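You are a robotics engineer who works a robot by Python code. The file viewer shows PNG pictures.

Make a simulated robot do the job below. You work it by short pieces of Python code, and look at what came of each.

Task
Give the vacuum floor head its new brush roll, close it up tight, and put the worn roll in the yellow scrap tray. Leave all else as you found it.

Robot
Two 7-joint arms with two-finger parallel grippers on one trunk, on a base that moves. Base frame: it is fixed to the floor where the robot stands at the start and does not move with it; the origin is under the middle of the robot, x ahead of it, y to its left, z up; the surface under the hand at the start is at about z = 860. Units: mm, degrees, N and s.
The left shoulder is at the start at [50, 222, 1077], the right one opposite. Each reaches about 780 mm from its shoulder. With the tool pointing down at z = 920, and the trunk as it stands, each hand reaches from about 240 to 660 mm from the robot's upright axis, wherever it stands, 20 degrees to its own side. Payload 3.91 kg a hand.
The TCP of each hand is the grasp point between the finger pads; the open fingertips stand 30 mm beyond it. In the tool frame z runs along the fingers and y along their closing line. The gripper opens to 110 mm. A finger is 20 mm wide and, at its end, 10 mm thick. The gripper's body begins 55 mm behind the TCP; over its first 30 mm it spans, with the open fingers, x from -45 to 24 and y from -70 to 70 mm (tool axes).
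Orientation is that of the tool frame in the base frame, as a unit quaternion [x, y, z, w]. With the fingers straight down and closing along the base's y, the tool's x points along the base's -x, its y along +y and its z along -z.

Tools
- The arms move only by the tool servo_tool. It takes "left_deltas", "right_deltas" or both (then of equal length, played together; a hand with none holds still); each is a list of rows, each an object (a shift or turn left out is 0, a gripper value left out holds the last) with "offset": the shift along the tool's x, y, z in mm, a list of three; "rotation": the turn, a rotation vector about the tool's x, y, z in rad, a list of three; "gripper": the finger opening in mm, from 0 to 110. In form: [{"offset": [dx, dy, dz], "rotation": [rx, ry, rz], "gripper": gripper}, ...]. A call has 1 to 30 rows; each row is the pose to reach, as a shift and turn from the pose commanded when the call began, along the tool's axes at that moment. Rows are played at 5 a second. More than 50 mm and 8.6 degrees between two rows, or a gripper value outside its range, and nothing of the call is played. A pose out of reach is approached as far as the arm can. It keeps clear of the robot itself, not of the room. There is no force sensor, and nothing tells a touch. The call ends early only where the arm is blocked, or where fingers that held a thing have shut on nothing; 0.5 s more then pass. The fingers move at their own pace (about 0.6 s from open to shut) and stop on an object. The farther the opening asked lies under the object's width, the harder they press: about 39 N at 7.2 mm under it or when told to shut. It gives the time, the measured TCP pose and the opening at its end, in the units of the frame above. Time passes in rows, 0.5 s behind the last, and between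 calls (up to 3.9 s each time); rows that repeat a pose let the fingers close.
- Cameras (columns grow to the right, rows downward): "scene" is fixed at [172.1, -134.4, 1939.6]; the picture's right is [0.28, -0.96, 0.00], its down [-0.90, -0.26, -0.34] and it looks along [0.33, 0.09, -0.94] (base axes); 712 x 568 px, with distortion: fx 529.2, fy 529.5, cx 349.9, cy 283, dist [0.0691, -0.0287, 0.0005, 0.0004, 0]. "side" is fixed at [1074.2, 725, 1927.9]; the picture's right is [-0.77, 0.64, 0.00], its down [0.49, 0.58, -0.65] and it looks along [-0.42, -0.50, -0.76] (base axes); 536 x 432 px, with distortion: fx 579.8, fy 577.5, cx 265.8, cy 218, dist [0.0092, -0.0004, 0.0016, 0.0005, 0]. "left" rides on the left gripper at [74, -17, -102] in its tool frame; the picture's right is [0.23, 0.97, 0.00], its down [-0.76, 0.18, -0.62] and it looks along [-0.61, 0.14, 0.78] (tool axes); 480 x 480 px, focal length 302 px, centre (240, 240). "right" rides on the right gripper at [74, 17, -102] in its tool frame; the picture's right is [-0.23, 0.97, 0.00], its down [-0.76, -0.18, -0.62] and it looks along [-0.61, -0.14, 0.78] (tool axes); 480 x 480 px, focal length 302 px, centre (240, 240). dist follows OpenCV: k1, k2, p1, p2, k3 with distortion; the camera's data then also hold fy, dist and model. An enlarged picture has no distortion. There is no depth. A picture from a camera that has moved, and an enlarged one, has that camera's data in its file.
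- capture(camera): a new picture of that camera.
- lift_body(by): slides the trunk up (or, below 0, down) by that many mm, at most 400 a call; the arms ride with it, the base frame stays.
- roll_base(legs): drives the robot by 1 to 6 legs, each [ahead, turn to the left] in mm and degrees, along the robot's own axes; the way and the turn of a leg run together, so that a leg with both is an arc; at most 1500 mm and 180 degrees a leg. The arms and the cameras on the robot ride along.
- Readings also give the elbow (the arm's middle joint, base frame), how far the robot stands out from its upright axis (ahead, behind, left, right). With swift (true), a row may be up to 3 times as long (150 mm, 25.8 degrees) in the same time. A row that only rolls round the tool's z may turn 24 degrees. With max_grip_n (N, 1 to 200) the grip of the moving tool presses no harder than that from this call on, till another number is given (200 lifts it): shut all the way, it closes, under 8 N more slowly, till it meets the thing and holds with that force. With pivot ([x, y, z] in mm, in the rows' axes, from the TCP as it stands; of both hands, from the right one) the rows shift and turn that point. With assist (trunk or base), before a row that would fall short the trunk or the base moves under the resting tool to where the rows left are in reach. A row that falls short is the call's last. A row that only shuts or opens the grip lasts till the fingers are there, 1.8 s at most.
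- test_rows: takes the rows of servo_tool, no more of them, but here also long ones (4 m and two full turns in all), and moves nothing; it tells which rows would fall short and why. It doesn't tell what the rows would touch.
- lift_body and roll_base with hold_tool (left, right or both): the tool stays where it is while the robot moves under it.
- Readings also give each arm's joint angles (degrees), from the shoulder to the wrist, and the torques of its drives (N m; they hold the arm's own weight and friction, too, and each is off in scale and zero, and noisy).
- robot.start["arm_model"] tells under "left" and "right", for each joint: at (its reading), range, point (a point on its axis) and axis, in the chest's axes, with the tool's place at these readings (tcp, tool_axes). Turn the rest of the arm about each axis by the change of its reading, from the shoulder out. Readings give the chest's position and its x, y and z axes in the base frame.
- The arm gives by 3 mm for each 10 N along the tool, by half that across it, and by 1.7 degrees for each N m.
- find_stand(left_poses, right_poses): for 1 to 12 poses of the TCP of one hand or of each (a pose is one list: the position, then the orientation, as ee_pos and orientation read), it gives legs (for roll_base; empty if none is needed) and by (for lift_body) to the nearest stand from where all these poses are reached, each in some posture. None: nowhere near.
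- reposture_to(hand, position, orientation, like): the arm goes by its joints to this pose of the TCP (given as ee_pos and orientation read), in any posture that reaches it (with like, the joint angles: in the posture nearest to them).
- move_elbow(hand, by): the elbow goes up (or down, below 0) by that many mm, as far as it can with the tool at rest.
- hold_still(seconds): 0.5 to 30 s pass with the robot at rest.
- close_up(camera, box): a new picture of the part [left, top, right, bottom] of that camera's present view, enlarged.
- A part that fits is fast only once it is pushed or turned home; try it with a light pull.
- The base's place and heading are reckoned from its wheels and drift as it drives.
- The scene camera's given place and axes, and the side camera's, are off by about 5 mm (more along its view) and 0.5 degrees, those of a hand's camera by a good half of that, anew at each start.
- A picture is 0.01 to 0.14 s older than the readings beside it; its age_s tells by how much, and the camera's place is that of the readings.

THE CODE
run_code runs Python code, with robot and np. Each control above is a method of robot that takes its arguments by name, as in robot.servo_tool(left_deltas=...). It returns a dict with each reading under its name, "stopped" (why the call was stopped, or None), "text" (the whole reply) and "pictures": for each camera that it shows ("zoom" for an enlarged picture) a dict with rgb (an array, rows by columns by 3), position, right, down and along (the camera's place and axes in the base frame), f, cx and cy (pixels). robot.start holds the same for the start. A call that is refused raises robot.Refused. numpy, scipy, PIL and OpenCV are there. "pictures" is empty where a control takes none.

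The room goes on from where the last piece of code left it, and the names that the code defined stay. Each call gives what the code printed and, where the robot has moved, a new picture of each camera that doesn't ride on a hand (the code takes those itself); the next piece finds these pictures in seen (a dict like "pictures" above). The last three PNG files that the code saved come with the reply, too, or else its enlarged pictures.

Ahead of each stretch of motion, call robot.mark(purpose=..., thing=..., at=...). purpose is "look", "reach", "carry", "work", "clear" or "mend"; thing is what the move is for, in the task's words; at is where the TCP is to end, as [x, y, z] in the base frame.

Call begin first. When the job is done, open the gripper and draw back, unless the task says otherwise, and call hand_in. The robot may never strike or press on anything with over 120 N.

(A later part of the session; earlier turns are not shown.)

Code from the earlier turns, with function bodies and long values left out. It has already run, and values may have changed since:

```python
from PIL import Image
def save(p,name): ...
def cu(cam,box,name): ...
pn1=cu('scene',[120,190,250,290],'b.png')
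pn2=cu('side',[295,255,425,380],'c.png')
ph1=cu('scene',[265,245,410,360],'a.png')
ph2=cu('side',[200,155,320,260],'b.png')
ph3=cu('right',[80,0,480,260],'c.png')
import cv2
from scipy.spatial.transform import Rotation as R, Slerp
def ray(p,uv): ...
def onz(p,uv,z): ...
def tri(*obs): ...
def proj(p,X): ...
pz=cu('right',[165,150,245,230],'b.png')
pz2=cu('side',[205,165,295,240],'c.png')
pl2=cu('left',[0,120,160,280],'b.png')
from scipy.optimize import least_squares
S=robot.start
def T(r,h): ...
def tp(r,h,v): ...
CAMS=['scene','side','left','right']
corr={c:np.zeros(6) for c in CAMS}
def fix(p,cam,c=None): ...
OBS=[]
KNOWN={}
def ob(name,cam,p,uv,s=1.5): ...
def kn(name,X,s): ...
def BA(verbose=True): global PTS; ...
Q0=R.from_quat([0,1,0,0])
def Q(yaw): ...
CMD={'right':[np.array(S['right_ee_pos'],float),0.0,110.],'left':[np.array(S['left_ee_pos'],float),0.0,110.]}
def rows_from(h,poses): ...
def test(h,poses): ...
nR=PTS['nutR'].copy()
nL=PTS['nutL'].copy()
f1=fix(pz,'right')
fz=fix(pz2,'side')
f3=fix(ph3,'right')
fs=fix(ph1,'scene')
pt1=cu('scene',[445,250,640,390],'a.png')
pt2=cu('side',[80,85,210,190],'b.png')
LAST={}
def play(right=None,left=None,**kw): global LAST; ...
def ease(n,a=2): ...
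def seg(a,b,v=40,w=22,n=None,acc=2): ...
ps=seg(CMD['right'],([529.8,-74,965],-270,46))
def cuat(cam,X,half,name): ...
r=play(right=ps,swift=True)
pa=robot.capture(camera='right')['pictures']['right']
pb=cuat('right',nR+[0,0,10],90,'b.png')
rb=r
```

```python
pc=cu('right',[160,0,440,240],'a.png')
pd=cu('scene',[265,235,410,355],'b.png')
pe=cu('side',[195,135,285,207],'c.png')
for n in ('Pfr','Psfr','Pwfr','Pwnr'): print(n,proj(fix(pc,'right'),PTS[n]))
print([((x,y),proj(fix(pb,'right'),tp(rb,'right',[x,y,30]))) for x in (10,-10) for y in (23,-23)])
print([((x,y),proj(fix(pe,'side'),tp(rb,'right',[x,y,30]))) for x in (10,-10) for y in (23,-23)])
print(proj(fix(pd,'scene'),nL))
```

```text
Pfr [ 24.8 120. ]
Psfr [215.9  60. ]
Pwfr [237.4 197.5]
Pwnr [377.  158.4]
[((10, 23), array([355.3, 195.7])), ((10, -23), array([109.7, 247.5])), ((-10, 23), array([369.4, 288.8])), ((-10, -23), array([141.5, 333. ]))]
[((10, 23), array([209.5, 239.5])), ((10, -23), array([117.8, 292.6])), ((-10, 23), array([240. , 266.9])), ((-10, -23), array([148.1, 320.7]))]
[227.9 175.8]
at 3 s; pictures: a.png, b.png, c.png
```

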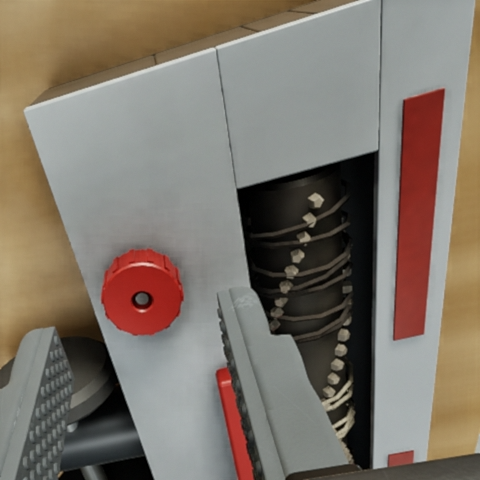

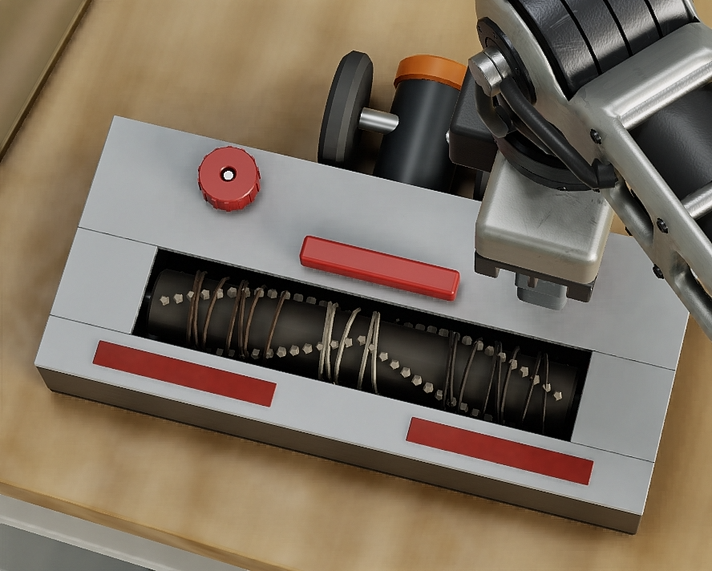

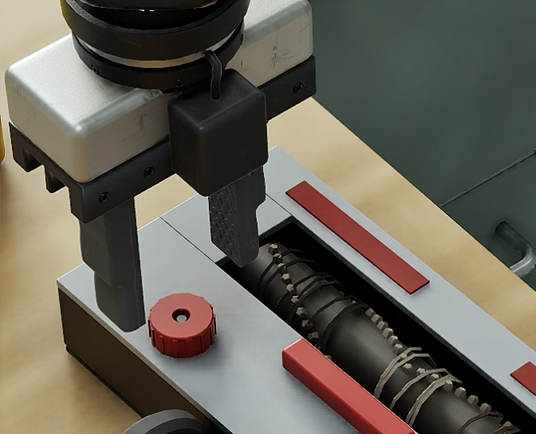

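```python
for n,uv in (('Pfr',(24,109)),('Psfr',(216,48)),('Pwfr',(236,188)),('Pwnr',(379,150))): ob(n,'right',pc,uv,1.2)
ob('nutR','right',pb,(240,206),1.2); ob('nutR','side',pe,(181,316)); ob('nutL','scene',pd,(228,174))
FING={}
for n,h,v in [('lf1','left',(1,-1)),('lf2','left',(-1,-1)),('lf3','left',(1,1)),('lf4','left',(-1,1)),('rf1','right',(1,-1)),('rf2','right',(-1,-1)),('rf3','right',(1,1)),('rf4','right',(-1,1))]: FING[n]=(T(S,h),v,109.8)
for n,v,uv in (('rg1',(1,1),(356,192)),('rg2',(1,-1),(104,246)),('rg3',(-1,-1),(132,322))):
    FING[n]=(T(rb,'right'),v,46.); kn(n,tp(rb,'right',[10*v[0],23*v[1],30]),.6); ob(n,'right',pb,uv,3)
fpar=np.zeros(3)
def BA(verbose=True,groups='PMbs'):
    global PTS,fpar
    names=sorted({o[0] for o in OBS}); idx={n:i for i,n in enumerate(names)}
    X0=[]
    for n in names:
        oo=[(fix(o[2],o[1]),o[3]) for o in OBS if o[0]==n]
        X0.append(KNOWN[n][0] if n in KNOWN else (tri(*oo)[0] if len(oo)>1 else onz(*oo[0],900)))
    keys=sorted({(c,tuple(p['position'])) for n,c,p,uv,s in OBS if c in('left','right')}); kid={k:i for i,k in enumerate(keys)}
    N=3*len(names)
    x0=np.r_[np.concatenate([corr[c] for c in CAMS]),np.ravel(X0),fpar,np.zeros(3*len(keys))]
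    def f(x):
        cs={c:x[6*i:6*i+6] for i,c in enumerate(CAMS)}; X=x[24:24+N].reshape(-1,3); fp=x[24+N:27+N]; dp=x[27+N:].reshape(-1,3); r=[];cache={}
        for n,c,p,uv,s in OBS:
            k=(c,tuple(p['position']))
            if k not in cache: cache[k]=fix(p,c,cs[c])
            q=dict(cache[k],f=p['f'],cx=p['cx'],cy=p['cy'])
            d=dp[kid[k]] if (k in kid and n not in FING) else 0
            r+=list((proj(q,X[idx[n]]-d)-uv)/s)
        for c in CAMS:
            k=1 if c in('scene','side') else .6
            r+=list(cs[c]/(k*np.array([4,4,7,.5,.5,.5])))
        for n,((p,q),v,w) in FING.items(): r+=list((X[idx[n]]-p-q.apply([v[0]*(10+fp[0]),v[1]*(w/2+fp[1]),30+fp[2]]))/.35)
        r+=list(fp/1.5)+list(dp.ravel()/.3)
        for g in groups:
            z=np.array([X[idx[n]][2] for n in names if n[0]==g]); r+=list((z-z.mean())/.2)
        r+=[(X[idx[n]][2]-860)/3 for n in names if n[0]=='T']
        return np.array(r)
    s=least_squares(f,x0,loss='soft_l1',f_scale=2)
    for i,c in enumerate(CAMS): corr[c]=s.x[6*i:6*i+6]
    PTS=dict(zip(names,s.x[24:24+N].reshape(-1,3))); fpar=s.x[24+N:27+N]
    sd=np.sqrt(np.diag(np.linalg.pinv(s.jac.T@s.jac)))
    if verbose:
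        print('cost',s.cost,len(s.fun),'fpar',fpar,'dp',s.x[27+N:])
        for c in CAMS: print(c,np.round(corr[c],2).tolist())
        for n in names:
            if n not in FING: print(n,PTS[n],sd[24+3*idx[n]:27+3*idx[n]])
        for i,o in enumerate(OBS):
            if np.abs(s.fun[2*i:2*i+2]).max()>1.7: print('res',o[0],o[1],s.fun[2*i:2*i+2]*o[4])
BA()
```

```text
cost 26.522908534455837 285 fpar [-0.2  0.8 -0.2] dp [-0.1  0.  -0.  -0.2 -0.2  0.   0.2  0.3  0.1]
scene [-0.85, -0.67, -6.79, 0.11, -1.03, 0.08]
side [-0.58, -1.07, -0.84, -0.2, 0.06, -0.09]
left [0.43, -0.16, 1.65, 0.4, 0.26, 0.13]
right [-0.24, -1.79, -2.39, 0.24, -0.45, -0.18]
Mfr [716.7 159.7 865.2] [1.4 1.3 1.8]
Mnl [476.  549.7 865.2] [1.6 1.5 1.8]
Mnr [420.9 205.8 865.2] [0.9 0.8 1.8]
Pfl [541.9 134.6 901.9] [0.6 0.6 1.3]
Pfr [ 550.4 -134.7  901.9] [0.5 0.5 1.3]
Pnl [422.4 130.9 901.9] [0.7 0.7 1.3]
Pnr [ 431.  -138.6  901.9] [0.5 0.6 1.3]
Psfl [487.2 133.1 901.9] [0.5 0.5 1.3]
Psfr [ 495.8 -136.3  901.9] [0.5 0.5 1.3]
Psnl [445.3 131.7 901.9] [0.5 0.6 1.3]
Psnr [ 453.9 -137.6  901.9] [0.5 0.6 1.3]
Pwfl [488.3  96.6 901.9] [0.5 0.5 1.3]
Pwfr [494.4 -99.7 901.9] [0.4 0.5 1.3]
Pwnl [446.5  94.9 902. ] [0.5 0.5 1.3]
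Pwnr [ 452.7 -101.   901.9] [0.4 0.5 1.3]
Tnl [385.7 601.3 859. ] [1.3 1.6 1.8]
b1 [534.5 486.  904.5] [1.1 1.  1.5]
b2 [556.3 482.5 904.5] [1.1 1.  1.5]
b3 [553.4 465.  904.5] [1.  1.  1.5]
b4 [531.5 468.4 904.5] [1.  1.  1.5]
nutL [524.6  74.7 914.4] [0.6 0.5 1.5]
nutR [529.9 -75.5 913.9] [0.4 0.4 1.3]
s1 [503.3 263.7 904.5] [0.8 0.7 1.4]
s2 [517.2 261.5 904.5] [0.8 0.7 1.4]
s3 [514.5 244.5 904.6] [0.8 0.7 1.4]
s4 [500.5 246.8 904.6] [0.8 0.7 1.4]
res rg3 right [4.3 7.1]
at 3 s; pictures: none, as the robot has not moved
```

```python
nR=PTS['nutR'].copy(); nL=PTS['nutL'].copy()
gR=np.array([529.9,-75.5,934.2])
ps=seg(CMD['right'],(gR,-270,46),v=14)
ps+= [(gR,-270,46),(gR,-270,0)]
r=play(right=ps)
pg0=cu('right',[160,120,340,300],'a.png'); rg0=r
print(proj(fix(pg0,'right'),nR))
sd0=cu('scene',[265,235,410,355],'c.png')
```

```text
right t 5.2 pos [530.9 -76.2 934.9] err [ 1.  -0.7  0.7] rot err [-0.0, 0.16, -0.0] yaw -270 grip 24.2 
   q [107.1, 15.3, -109.8, 69.1, -68.9, 82.4, 139.6] tq [15.28, 0.03, 4.59, -1.42, 0.03, 0.28, 0.04]
[229.5 239. ]
at 5 s; pictures: scene, side, a.png, c.png
```

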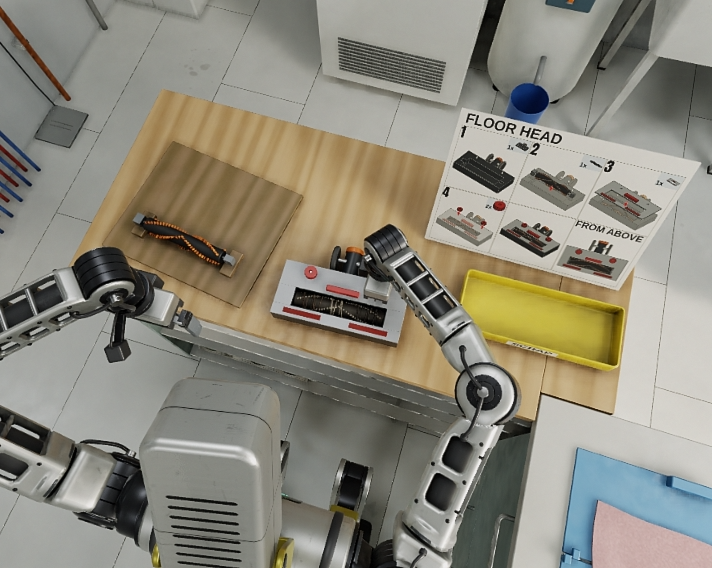

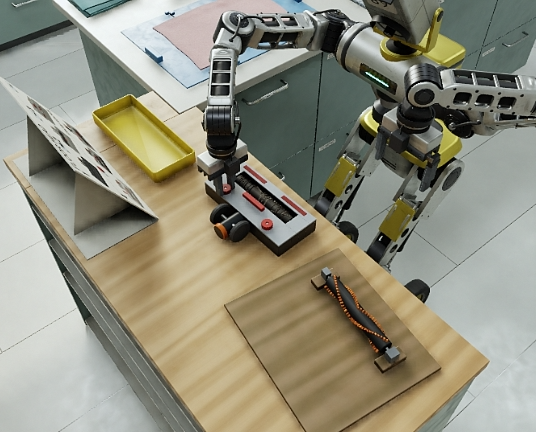

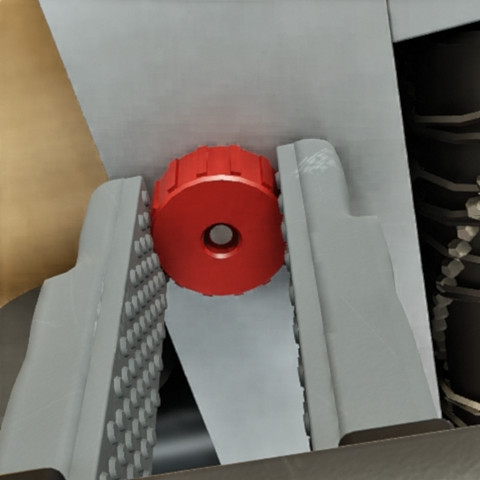

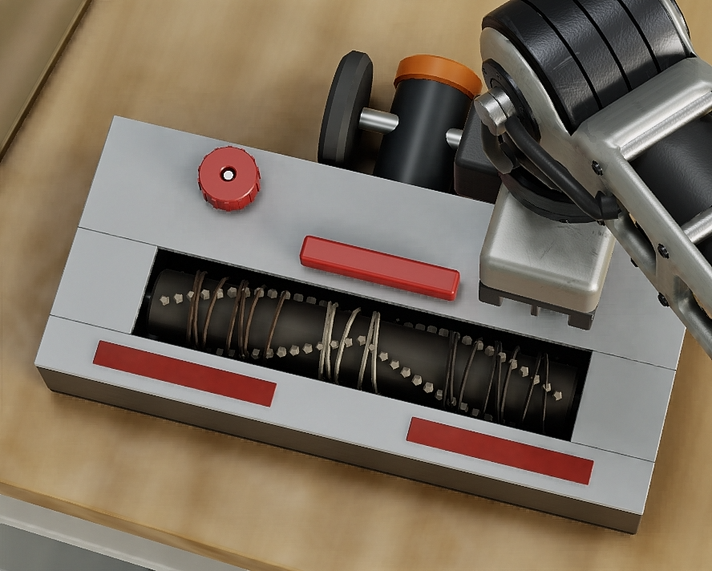

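```python
def intool(p,h,r,uv,zt):
    P,q=T(r,h); o,d=ray(fix(p,h),uv); o=q.inv().apply(o-P); d=q.inv().apply(d); return o+d*(zt-o[2])/d[2]
print(intool(pg0,'right',rg0,(222,240),20.5), intool(pb,'right',rb,(240,206),51.2))
def shift(p0,p1,pts,half=22):
    out=[]
    a=cv2.cvtColor(p0['rgb'],cv2.COLOR_RGB2GRAY); b=cv2.cvtColor(p1['rgb'],cv2.COLOR_RGB2GRAY)
    P=np.array(pts,np.float32).reshape(-1,1,2)
    Pn,st,_=cv2.calcOpticalFlowPyrLK(a,b,P,None,winSize=(2*half+1,2*half+1),maxLevel=2)
    return (Pn-P).reshape(-1,2)
HP=[(114,116),(35,364),(95,362),(272,405),(408,440),(588,484),(641,515)]
def headmoved(name='c.png'):
    p=cu('scene',[265,235,410,355],name); print('head shift mm',(shift(sd0,p,HP)*0.42).round(1).tolist()); return p
gR=np.array([530.8,-75.6,934.2])
robot.mark(purpose='work',thing='unscrew the right thumb nut',at=gR.tolist())
r=play(right=[(gR,-265,0),(gR,-257.5,0),(gR,-250,0)])
pg1=cu('right',[160,120,340,300],'a.png'); rg1=r
headmoved();
```

```text
[-0.3 -0.4 20.5] [ 2.1  0.1 51.2]
right t 6.1 pos [531.  -77.7 934.2] err [ 0.2 -2.1  0. ] rot err [-0.03, 0.16, -0.05] yaw -250 grip 24.1 
   q [106.0, 15.5, -107.9, 68.9, -70.6, 83.4, 120.0] tq [15.47, 1.01, 5.29, -0.59, -0.02, 0.06, -0.07]
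head shift mm [[0.0, 0.0], [0.30000001192092896, 0.10000000149011612], [0.20000000298023224, 0.0], [0.30000001192092896, -0.20000000298023224], [0.30000001192092896, -0.30000001192092896], [0.4000000059604645, -0.5], [0.5, -0.5]]
at 6 s; pictures: scene, side, a.png, c.png
```

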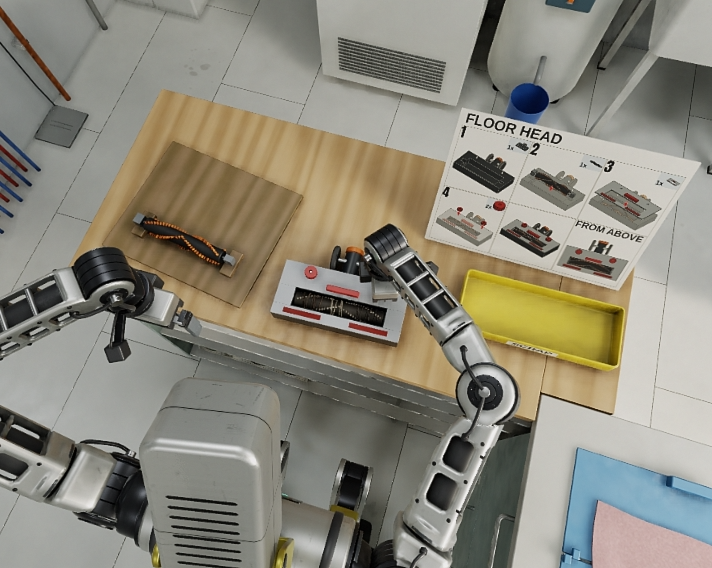

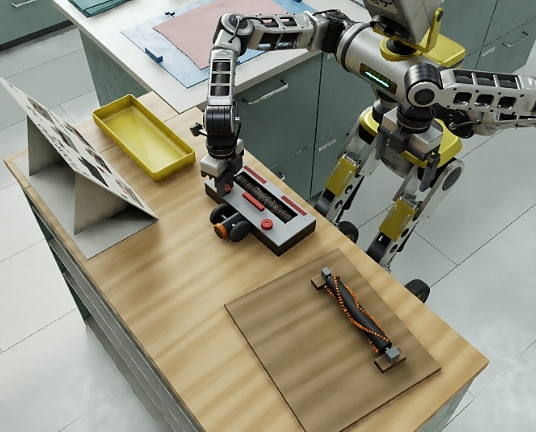

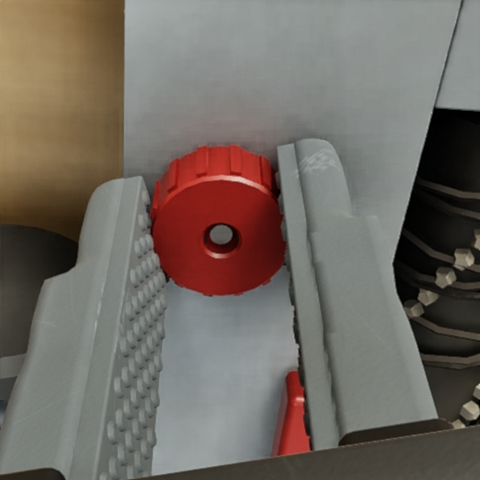

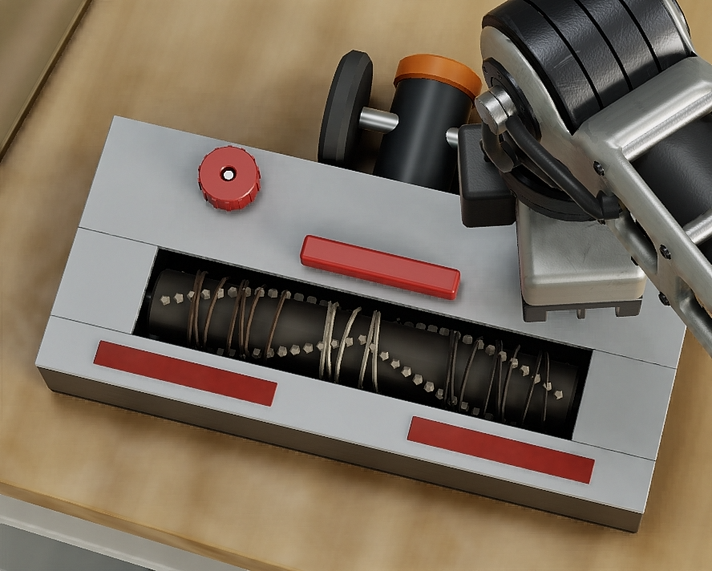

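```python
gR=np.array([530.6,-75.6,935.4])
ps=seg(CMD['right'],(gR,30,0),w=22)
r=play(right=ps)
pg2=cu('right',[160,120,340,300],'a.png'); rg2=r
pe2=cu('side',[195,150,285,222],'b.png')
headmoved();
```

```text
right t 9.2 pos [531.6 -76.2 935.9] err [ 1.  -0.6  0.5] rot err [0.25, -0.05, -0.2] yaw 30.0 grip 24.1 
   q [97.2, 17.1, -92.4, 69.1, -83.5, 92.1, -157.9] tq [16.63, -0.59, 6.8, 0.35, 0.29, -0.03, -0.03]
head shift mm [[0.30000001192092896, 0.20000000298023224], [1.2999999523162842, 0.4000000059604645], [1.2999999523162842, 0.20000000298023224], [1.5, -0.4000000059604645], [1.600000023841858, -1.0], [1.7999999523162842, -1.600000023841858], [1.899999976158142, -1.7999999523162842]]
at 9 s; pictures: scene, side, a.png, b.png, c.png
```

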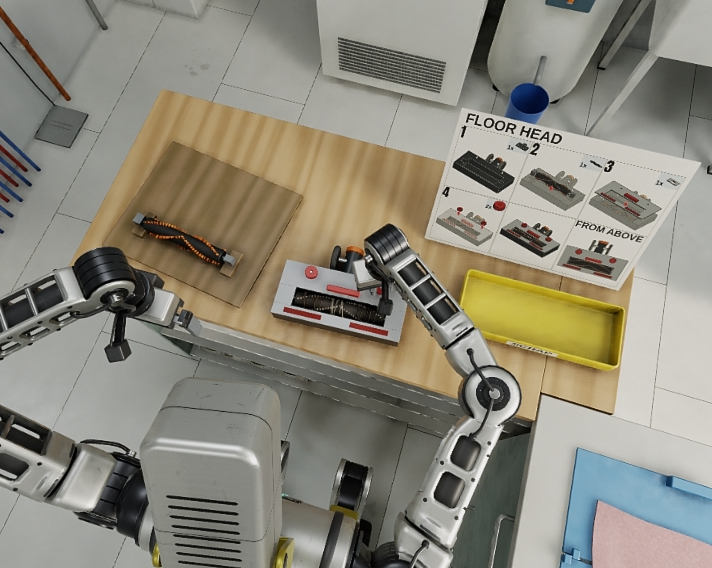

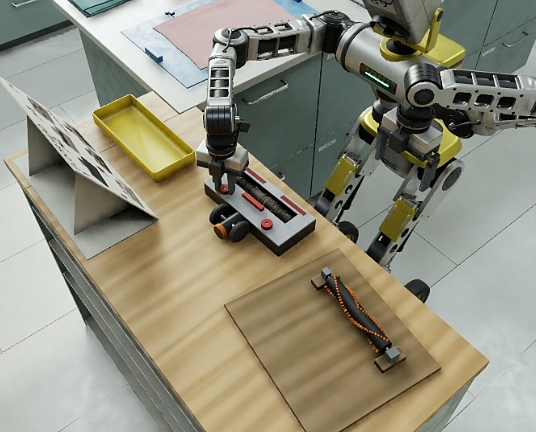

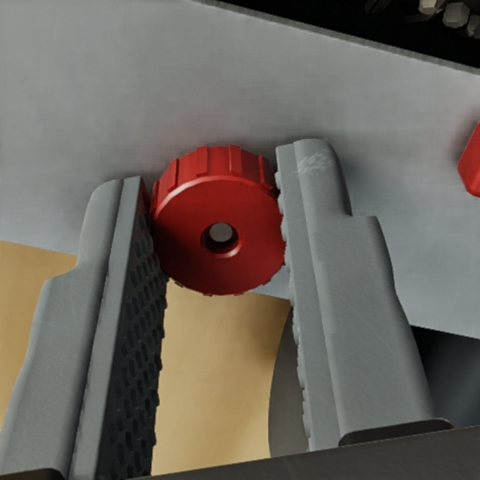

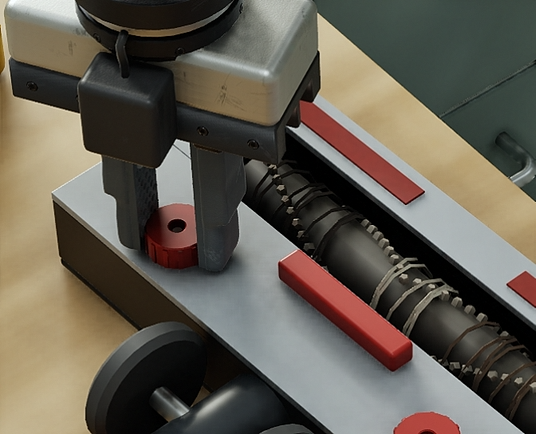

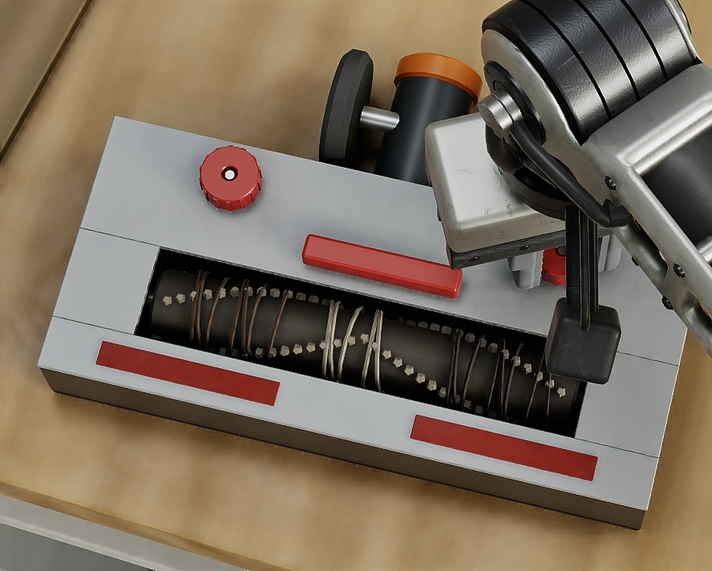

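```python
def crop(p,c,h=30,k=8):
    a=p['rgb'][int(c[1])-h:int(c[1])+h,int(c[0])-h:int(c[0])+h]; return cv2.resize(a,None,fx=k,fy=k,interpolation=cv2.INTER_CUBIC)
Image.fromarray(np.hstack([crop(p,(222,240),25) for p in (pg0,pg1,pg2)])).save('a.png')
def studc(p,c,h=20):
    a=p['rgb'][c[1]-h:c[1]+h,c[0]-h:c[0]+h].astype(float); g=a[...,1]; m=(g>0.55*np.percentile(g[(a[...,0]<1.3*g)],90))&(a[...,0]<1.35*g)
    n,lab,st,ce=cv2.connectedComponentsWithStats(m.astype(np.uint8)); i=1+np.argmax(st[1:,4]); return ce[i]+[c[0]-h,c[1]-h],st[i]
for p in (pg0,pg1,pg2): print(studc(p,(222,240)))
print(shift(pg0,pg2,[(222,255),(200,165),(235,165)],8))
```

```text
(array([220.5, 234. ]), array([  8,   5,  22,  19, 329], dtype=int32))
(array([220.8, 234. ]), array([  8,   5,  22,  19, 330], dtype=int32))
(array([220.5, 232.1]), array([  8,   4,  22,  18, 309], dtype=int32))
[[  10.6   -3. ]
 [ 156.4   -7. ]
 [-112.3   39.2]]
at 9 s; pictures: a.png
```

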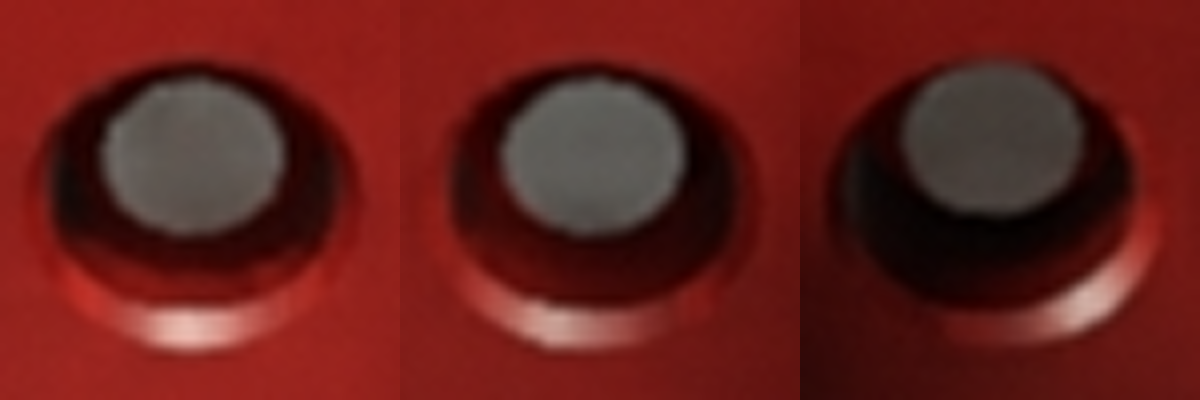

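```python
def stroke(h,xy,z0,z1,ya,yb,op=38,**kw):
    p,y,g=CMD[h]
    a=np.r_[xy,z0]; b=np.r_[xy,z1]
    ps=[(p,y,op)]+seg((p,y,op),(a,ya,op),w=23.8)+[(a,ya,0)]+seg((a,ya,0),(b,yb,0),w=23.8)
    return play(**{h:ps},**kw)
turnR=300
r=stroke('right',[530.6,-75.6],934.6,936.8,-275,30); turnR+=305
pg3=cu('right',[160,120,340,300],'a.png'); print(studc(pg3,(222,240)))
pe3=cu('side',[195,150,285,222],'b.png')
headmoved();
```

```text
right t 16.6 pos [529.9 -76.2 936.7] err [-0.7 -0.6 -0.1] rot err [-0.14, 0.08, -0.09] yaw 30.0 grip 24.7 
   q [97.5, 17.2, -92.7, 69.4, -83.2, 92.2, -157.7] tq [16.47, 1.08, 6.64, -0.14, -0.11, 0.14, -0.04]
(array([231.4, 245.2]), array([27, 23,  6,  5, 22], dtype=int32))
head shift mm [[0.699999988079071, 0.699999988079071], [0.699999988079071, 0.699999988079071], [0.699999988079071, 0.699999988079071], [0.800000011920929, 0.699999988079071], [0.699999988079071, 0.699999988079071], [0.800000011920929, 0.800000011920929], [0.800000011920929, 0.800000011920929]]
at 17 s; pictures: scene, side, a.png, b.png, c.png
```

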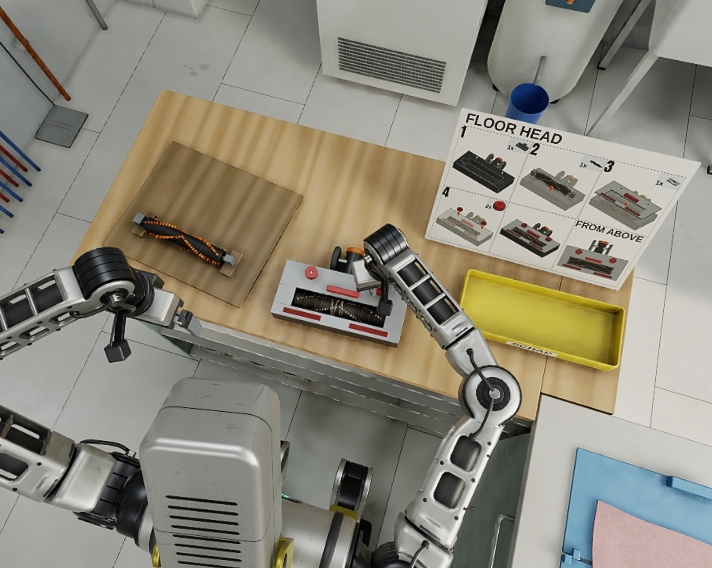

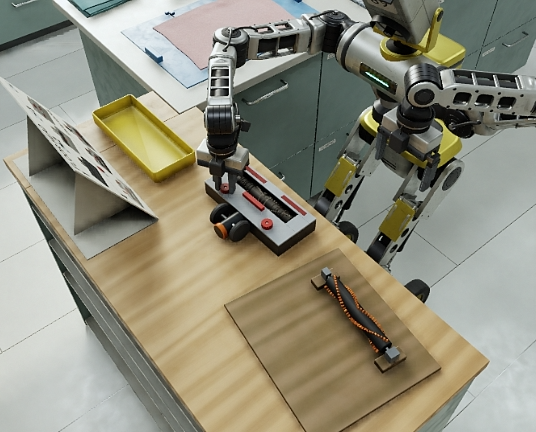

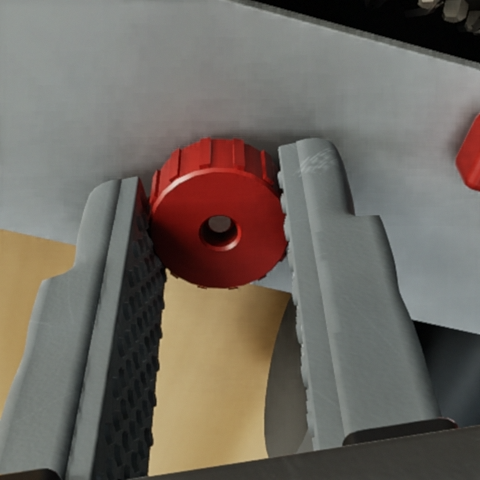

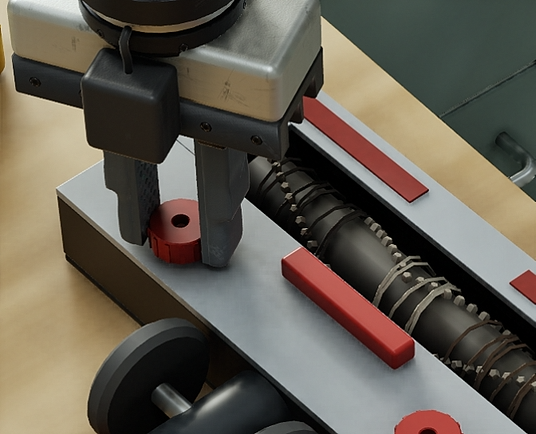

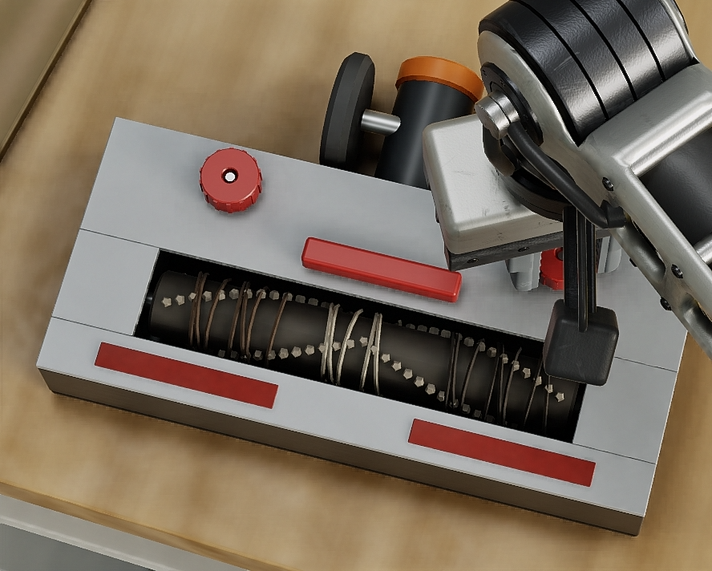

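```python
Image.fromarray(np.hstack([crop(pg0,(222,240),25),crop(pg2,(222,240),25),crop(pg3,(220,232),25)])).save('a.png')
fs2=fix(pe2,'side'); 
print(shift(pe2,pe3,[(52,194),(280,262),(395,365),(424,197)],12), shift(pe2,pe3,[(177,226)],14))
print(proj(fs2,nR+[0,0,1])-proj(fs2,nR))
```

```text
[[ 4.5 -4.2]
 [ 3.2 -2.7]
 [ 2.1 -2.2]
 [ 4.1 -1.8]] [[ 3.4 -4.8]]
[-0.1 -1.7]
at 17 s; pictures: a.png
```

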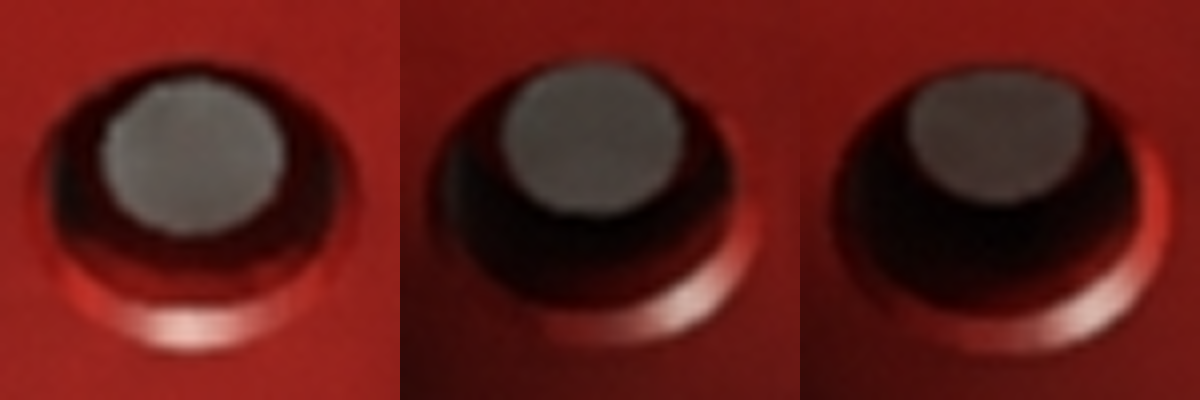

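```python
def nutpic(h,name='a.png'):
    box=[203,168,283,248] if h=='right' else [197,168,277,248]
    return cu(h,box,name)
r=stroke('right',[530.6,-75.6],935.4,938.2,-275,30); turnR+=305
pg4=nutpic('right')
pe4=cu('side',[195,150,285,222],'b.png')
headmoved();
```

```text
right t 23.9 pos [531.1 -77.5 937.3] err [ 0.5 -1.9 -0.9] rot err [-0.08, -0.14, 0.02] yaw 30.0 grip 24.0 
   q [97.6, 17.3, -92.5, 69.5, -83.3, 92.2, -158.0] tq [17.9, 0.53, 6.86, -0.52, -0.04, 0.32, -0.03]
head shift mm [[1.100000023841858, 1.2000000476837158], [1.2999999523162842, 1.2999999523162842], [1.2000000476837158, 1.2999999523162842], [1.2999999523162842, 1.2000000476837158], [1.399999976158142, 1.100000023841858], [1.5, 1.0], [1.5, 0.8999999761581421]]
at 24 s; pictures: scene, side, a.png, b.png, c.png
```

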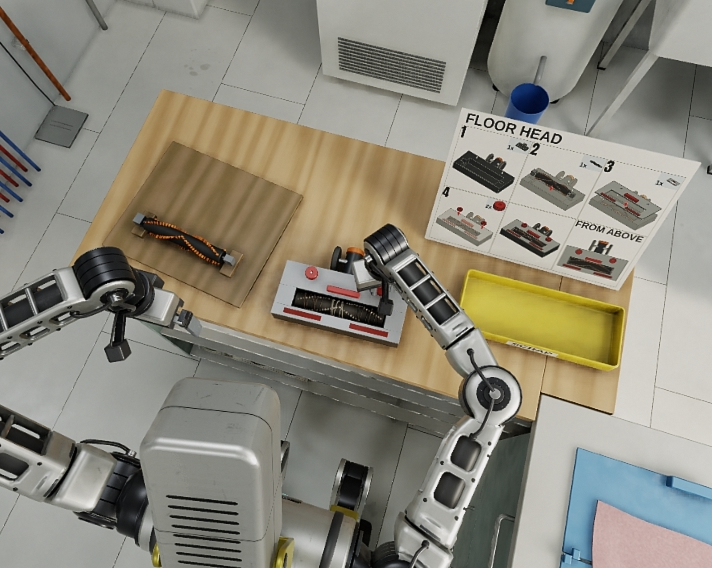

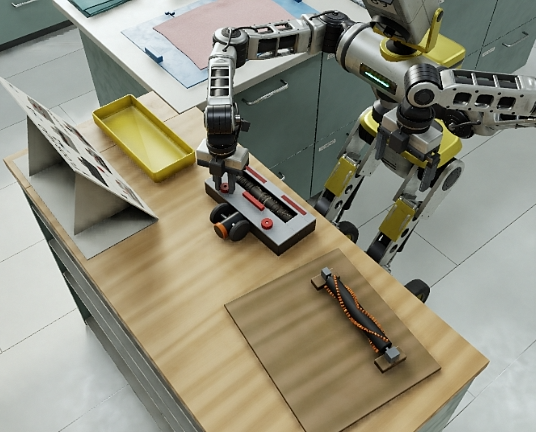

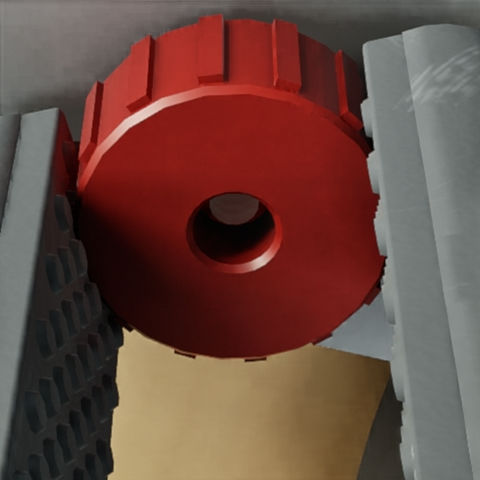

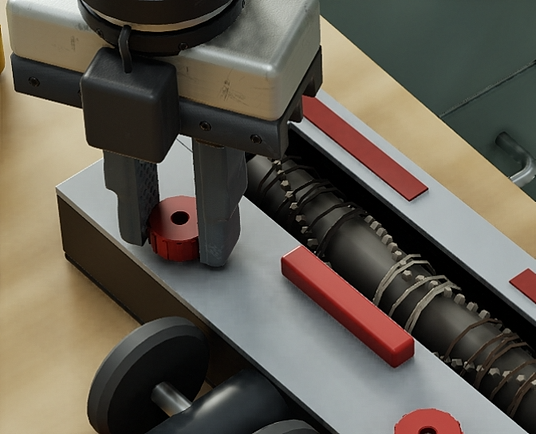

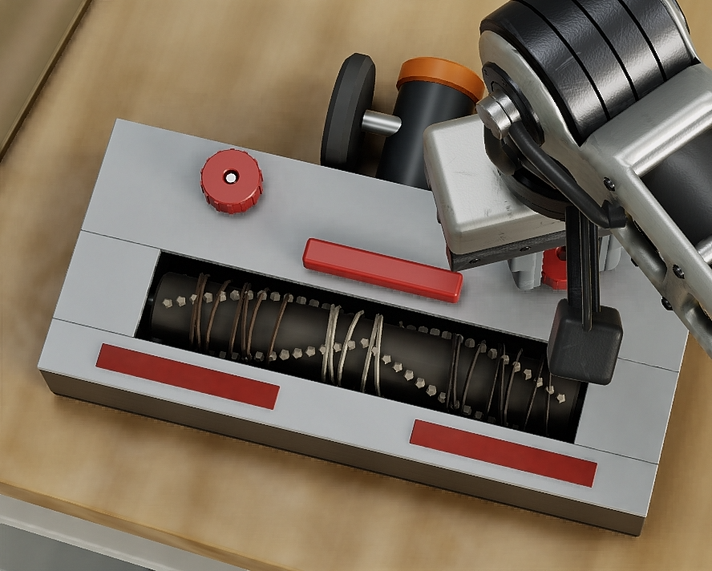

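```python
r=stroke('right',[530.6,-75.6],936.4,939.4,-275,30); turnR+=305
pg5=nutpic('right')
pe5=cu('side',[195,150,285,222],'b.png')
headmoved();
```

```text
right t 31.2 pos [531.4 -75.2 939.8] err [0.8 0.4 0.4] rot err [0.06, -0.22, 0.02] yaw 30.0 grip 24.8 
   q [97.1, 17.1, -91.4, 69.2, -84.0, 92.9, -157.9] tq [15.96, 0.07, 5.05, 0.29, -0.01, 0.32, -0.05]
head shift mm [[-0.5, 1.399999976158142], [0.20000000298023224, 1.7000000476837158], [0.20000000298023224, 1.5], [0.4000000059604645, 1.0], [0.6000000238418579, 0.6000000238418579], [0.699999988079071, 0.0], [0.800000011920929, -0.10000000149011612]]
at 31 s; pictures: scene, side, a.png, b.png, c.png
```

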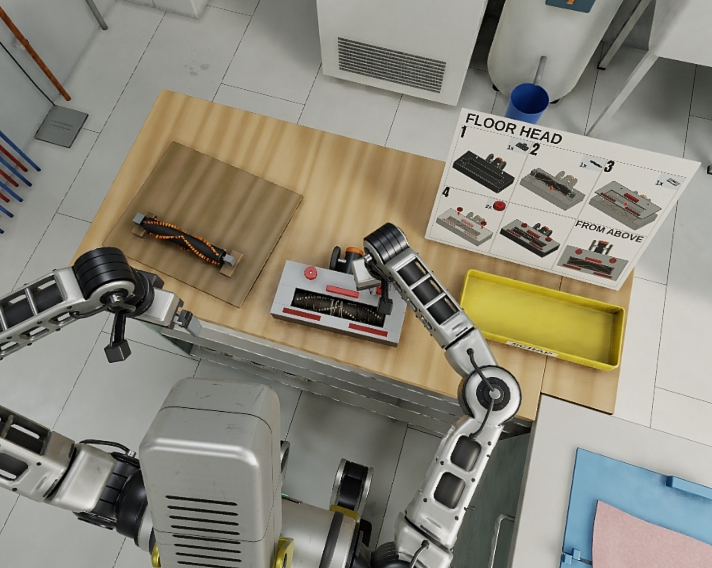

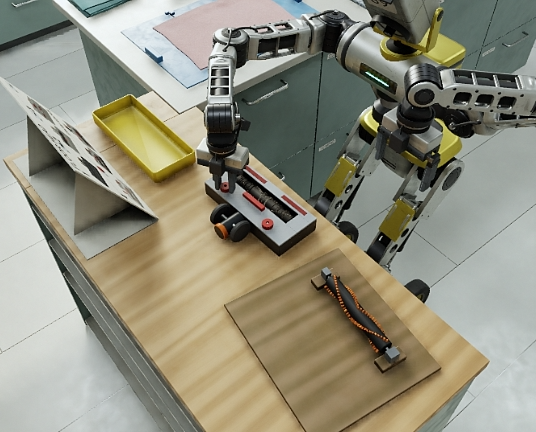

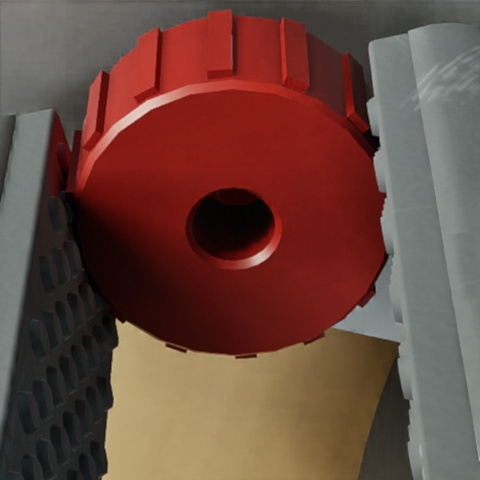

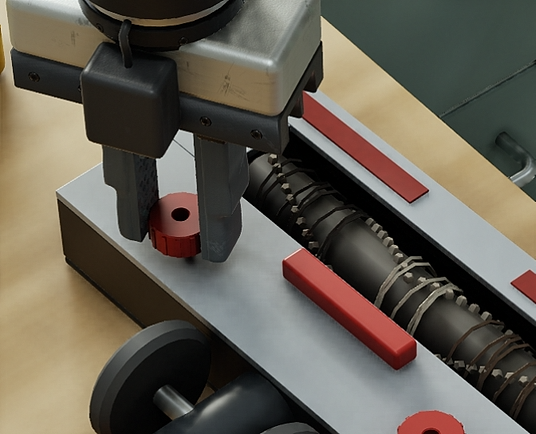

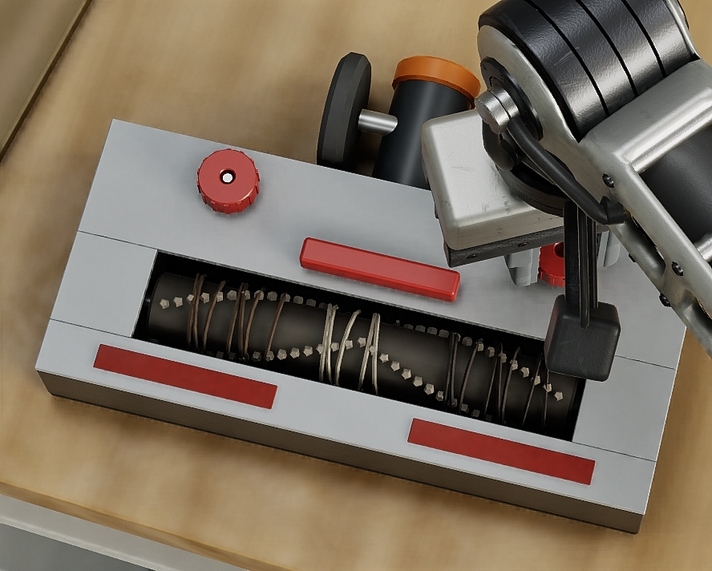

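```python
robot.mark(purpose='carry',thing='right thumb nut to the bench beside the head',at=[520,-198,892])
r=play(right=seg(CMD['right'],([530.6,-75.6,957],30,0),v=7))
pg6=cu('right',[160,120,340,300],'a.png'); rg6=r
pe6=cu('side',[195,150,285,222],'b.png')
headmoved();
f2=fix(ph2,'side')
for z in (858,860,862): print(z,proj(f2,np.r_[PTS['Pfl'][:2],z]),proj(fix(ph1,'scene'),np.r_[PTS['Pnr'][:2],z]),proj(fix(pl2,'left'),np.r_[PTS['Pfl'][:2],z]))
a=fix(pt1,'scene');b=fix(pt2,'side')
print('tray',tri((a,(90,97)),(b,(305,362))),tri((a,(657,240)),(b,(49,112))),tri((a,(633,455)),(b,(209,39))),onz(b,(472,270),902))
a=fix(pn1,'scene')
print('blocks',[onz(a,uv,880) for uv in ((614,335),(676,364),(603,489),(541,460),(137,124),(194,150),(118,268),(59,241))])
b=fix(pn2,'side'); print(tri((a,(676,364)),(b,(98,83))),tri((a,(137,124)),(b,(345,397))))
s0=fix(S['pictures']['scene'],'scene'); print('sheet',onz(s0,(425,238),860),onz(s0,(618,290),860))
```

```text
right t 32.2 pos [530.3 -75.4 958.7] err [-0.3  0.2  1.7] rot err [-0.02, -0.36, -0.09] yaw 30.0 grip 24.7 
   q [98.8, 16.8, -90.6, 68.4, -83.1, 94.7, -158.0] tq [15.92, 0.17, 5.62, -0.22, 0.1, 0.23, -0.07]
head shift mm [[-0.5, 1.399999976158142], [0.20000000298023224, 1.7000000476837158], [0.20000000298023224, 1.5], [0.4000000059604645, 1.0], [0.6000000238418579, 0.6000000238418579], [0.699999988079071, 0.0], [0.800000011920929, -0.10000000149011612]]
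858 [342.3 423.9] [644.5 509. ] [371.5 347.1]
860 [342.4 421.7] [644.8 508. ] [370.3 349.6]
862 [342.5 419.6] [645.1 506.9] [369.1 352.2]
tray (array([ 627.7, -242.5,  898.8]), array([0.3, 0.3])) (array([ 630.4, -557.4,  896.9]), array([1., 1.])) (array([ 506.3, -558.3,  896.7]), array([2.1, 2.1])) [ 504.2 -241.8  902. ]
blocks [array([540., 263., 880.]), array([535.1, 235. , 880. ]), array([477.8, 244. , 880. ]), array([482.4, 271.7, 880. ]), array([574.2, 484. , 880. ]), array([569.7, 456.8, 880. ]), array([512.6, 465.1, 880. ]), array([517. , 492.9, 880. ])]
(array([535.3, 235.6, 878.9]), array([0.3, 0.3])) (array([574. , 482.4, 881.8]), array([0.8, 0.8]))
sheet [ 691.4 -136.5  860. ] [ 684.  -555.5  860. ]
at 32 s; pictures: scene, side, a.png, b.png, c.png
```

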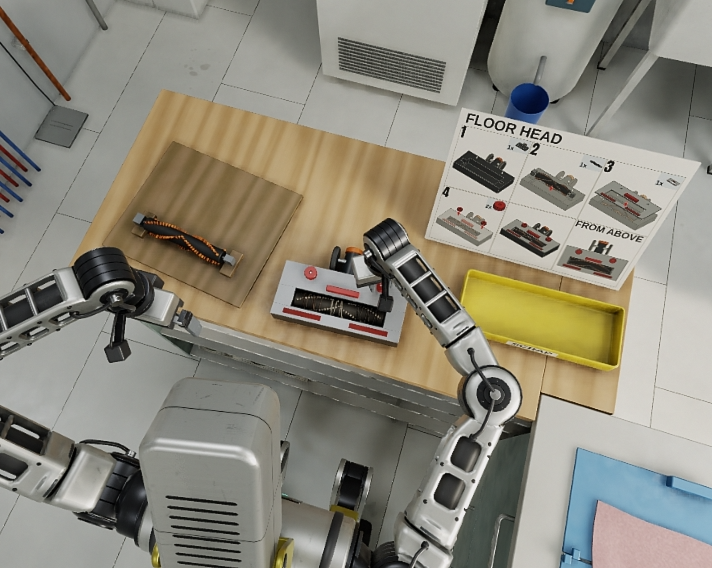

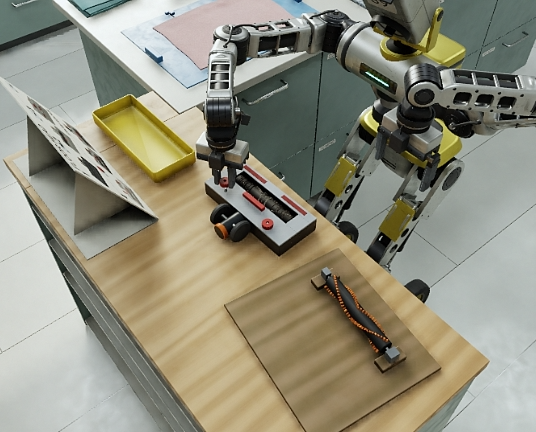

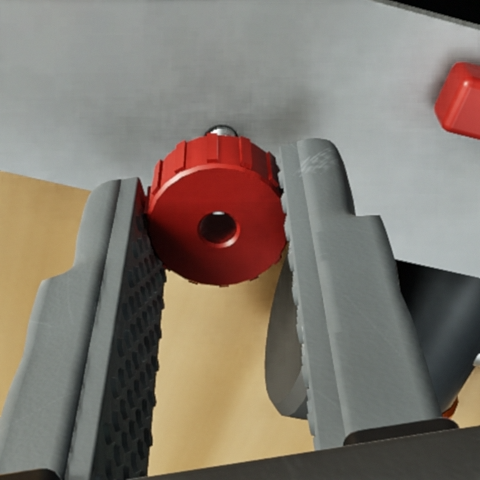

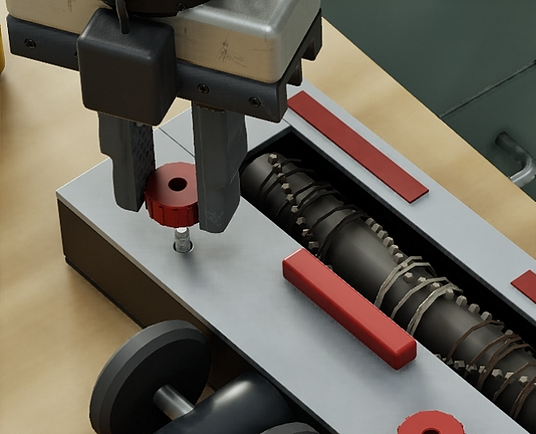

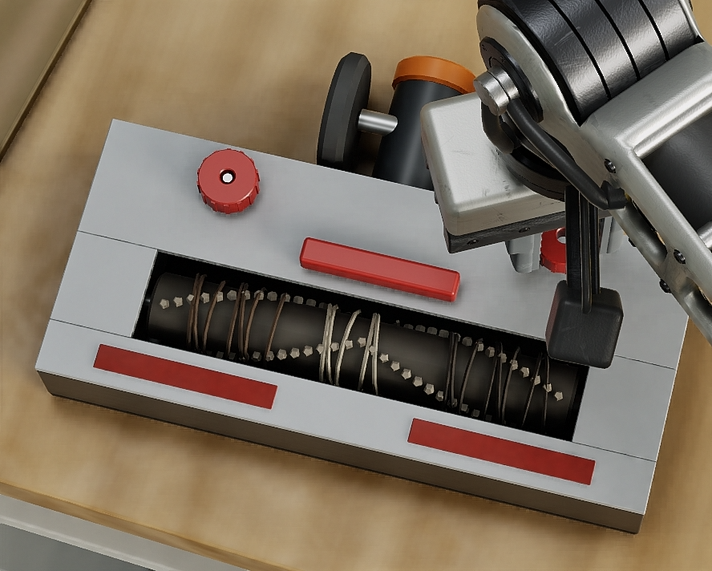

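```python
g=[523.5,74.7,935]
test('left',[([523.5,74.7,965],-20,46),(g,-20,46)]+[(g,y,46) for y in range(-30,-91,-10)])
test('left',[([523.5,74.7,965],-20,46),(g,-20,46),(g,100,46),(g,200,46)]+[(g,y,46) for y in range(250,331,10)])
test('left',[([503,0,990],92,46),([503,0,935],92,46),([503,0,985],92,46),([550,150,985],170,46),([600,300,985],261,46),([600,300,900],261,46)])
test('left',[([503,0,990],92,46),([503,0,935],92,46),([503,0,985],92,46),([550,150,985],85,46),([610,280,965],81,46),([620,280,965],81,46),([630,280,965],81,46),([630,280,900],81,46)])
test('right',[([470,0,990],-88,60),([470,0,900],-88,60),([470,0,990],-88,60),([567,-400,980],-90,46),([567,-400,900],-90,46)]);
```

```text
left hand would fall short: row 1, 2, 3, 4, 5, 6, 7, 8, 9 (row 1: joint 1, 2 at its end (1 is at the shoulder); short by 101.0 mm and 7.0 degrees; another posture of the arm reaches the last pose; with assist the robot looks for a place from which the rows are in reach)
left hand would fall short: row 1, 2, 3, 4, 5, 6, 7, 8, 9, 10, 11, 12, 13 (row 1: joint 1, 2 at its end (1 is at the shoulder); short by 101.0 mm and 7.0 degrees; another posture of the arm reaches the last pose; with assist the robot looks for a place from which the rows are in reach)
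left hand would fall short: row 1, 2, 3, 4, 5, 6 (row 1: joint 1, 2 at its end (1 is at the shoulder); short by 154.0 mm and 41.0 degrees; another posture of the arm reaches the last pose; with assist the robot looks for a place from which the rows are in reach)
left hand would fall short: row 1, 2, 3, 4, 5, 6, 7, 8 (row 1: joint 1, 2 at its end (1 is at the shoulder); short by 154.0 mm and 41.0 degrees; another posture of the arm reaches the last pose; with assist the robot looks for a place from which the rows are in reach)
every row is in reach
at 32 s; pictures: scene, side
```

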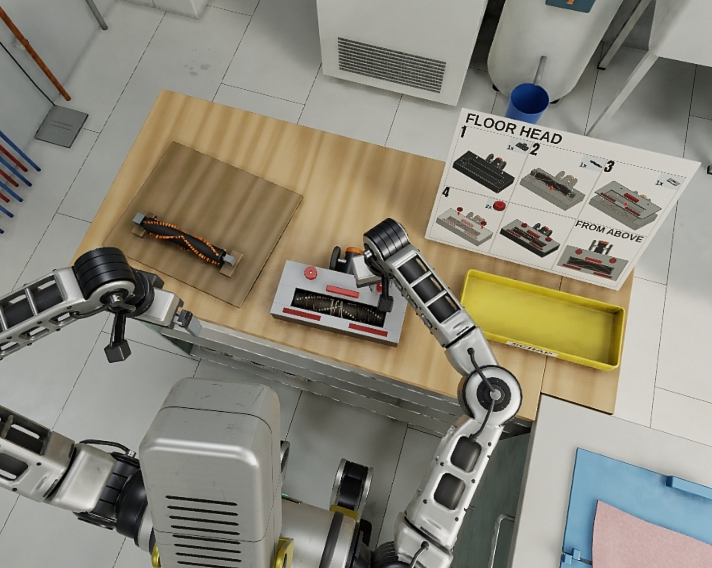

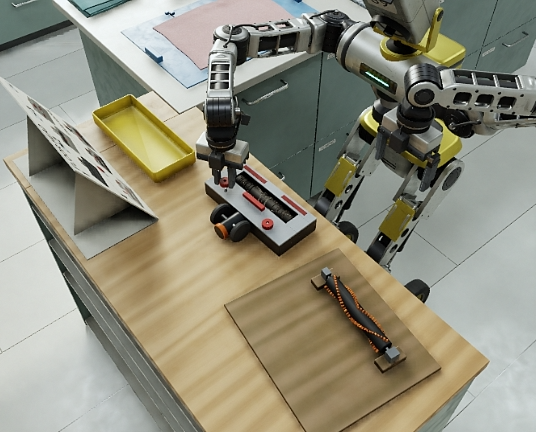

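```python
AM=S['arm_model']; CH=np.array(S['chest position'])
def FK(h,q,full=False):
    m=AM[h]; Rm=np.eye(3); t=np.zeros(3); pts=[]
    for i in range(7):
        a=np.array(m['axis'][i]); p=np.array(m['point'][i]); pts.append(Rm@p+t+CH)
        Ri=R.from_rotvec(a*np.radians(q[i]-m['at'][i])).as_matrix()
        t=t+Rm@(p-Ri@p); Rm=Rm@Ri
    P=Rm@np.array(m['tcp'])+t+CH; O=R.from_matrix(Rm@np.array(m['tool_axes']).T)
    return (P,O,np.array(pts)) if full else (P,O)
def IK(h,p,yaw,q0,wq=0.02):
    lo,hi=np.array(AM[h]['range']).T
    def f(q):
        P,O=FK(h,q); return np.r_[P-p,5*(O*Q(yaw).inv()).as_rotvec(degrees=True),wq*(q-np.array(q0))]
    s=least_squares(f,np.clip(q0,lo+1,hi-1),bounds=(lo,hi)); return s.x,np.abs(s.fun[:6]).max()
print(FK('right',LAST['right_joint angles'])[0],LAST['right_ee_pos'],LAST['chest position'],LAST['right_elbow'])
for q0 in ([105,15,100,68,70,85,-150],[105,15,100,68,-70,85,-150],[105,15,-100,68,70,85,-150],[105,15,-100,68,-70,85,-150]):
    q,e=IK('left',np.array([523.5,74.7,965]),-20,q0); print(q,round(e,2),FK('left',q,True)[2][3])
```

```text
[530.1 -76.5 958.4] [530.3, -75.4, 958.7] [0.1, -0.4, 1077.8] [335.6, -288.0, 1124.6]
[  99.7  -20.5  147.     2.    35.   105.  -172. ] 48.14 [ 330.6  127.5 1108. ]
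[  99.7  -20.5  147.     2.    35.   105.  -172. ] 48.14 [ 330.6  127.5 1108. ]
[ 129.     1.1 -147.    70.   -28.1   67.  -166.7] 0.01 [ 291.   216.2 1251.5]
[ 106.9   16.6 -102.9   70.   -72.1   88.3 -148.7] 0.0 [ 328.6  287.7 1157.4]
at 32 s; pictures: none, as the robot has not moved
```

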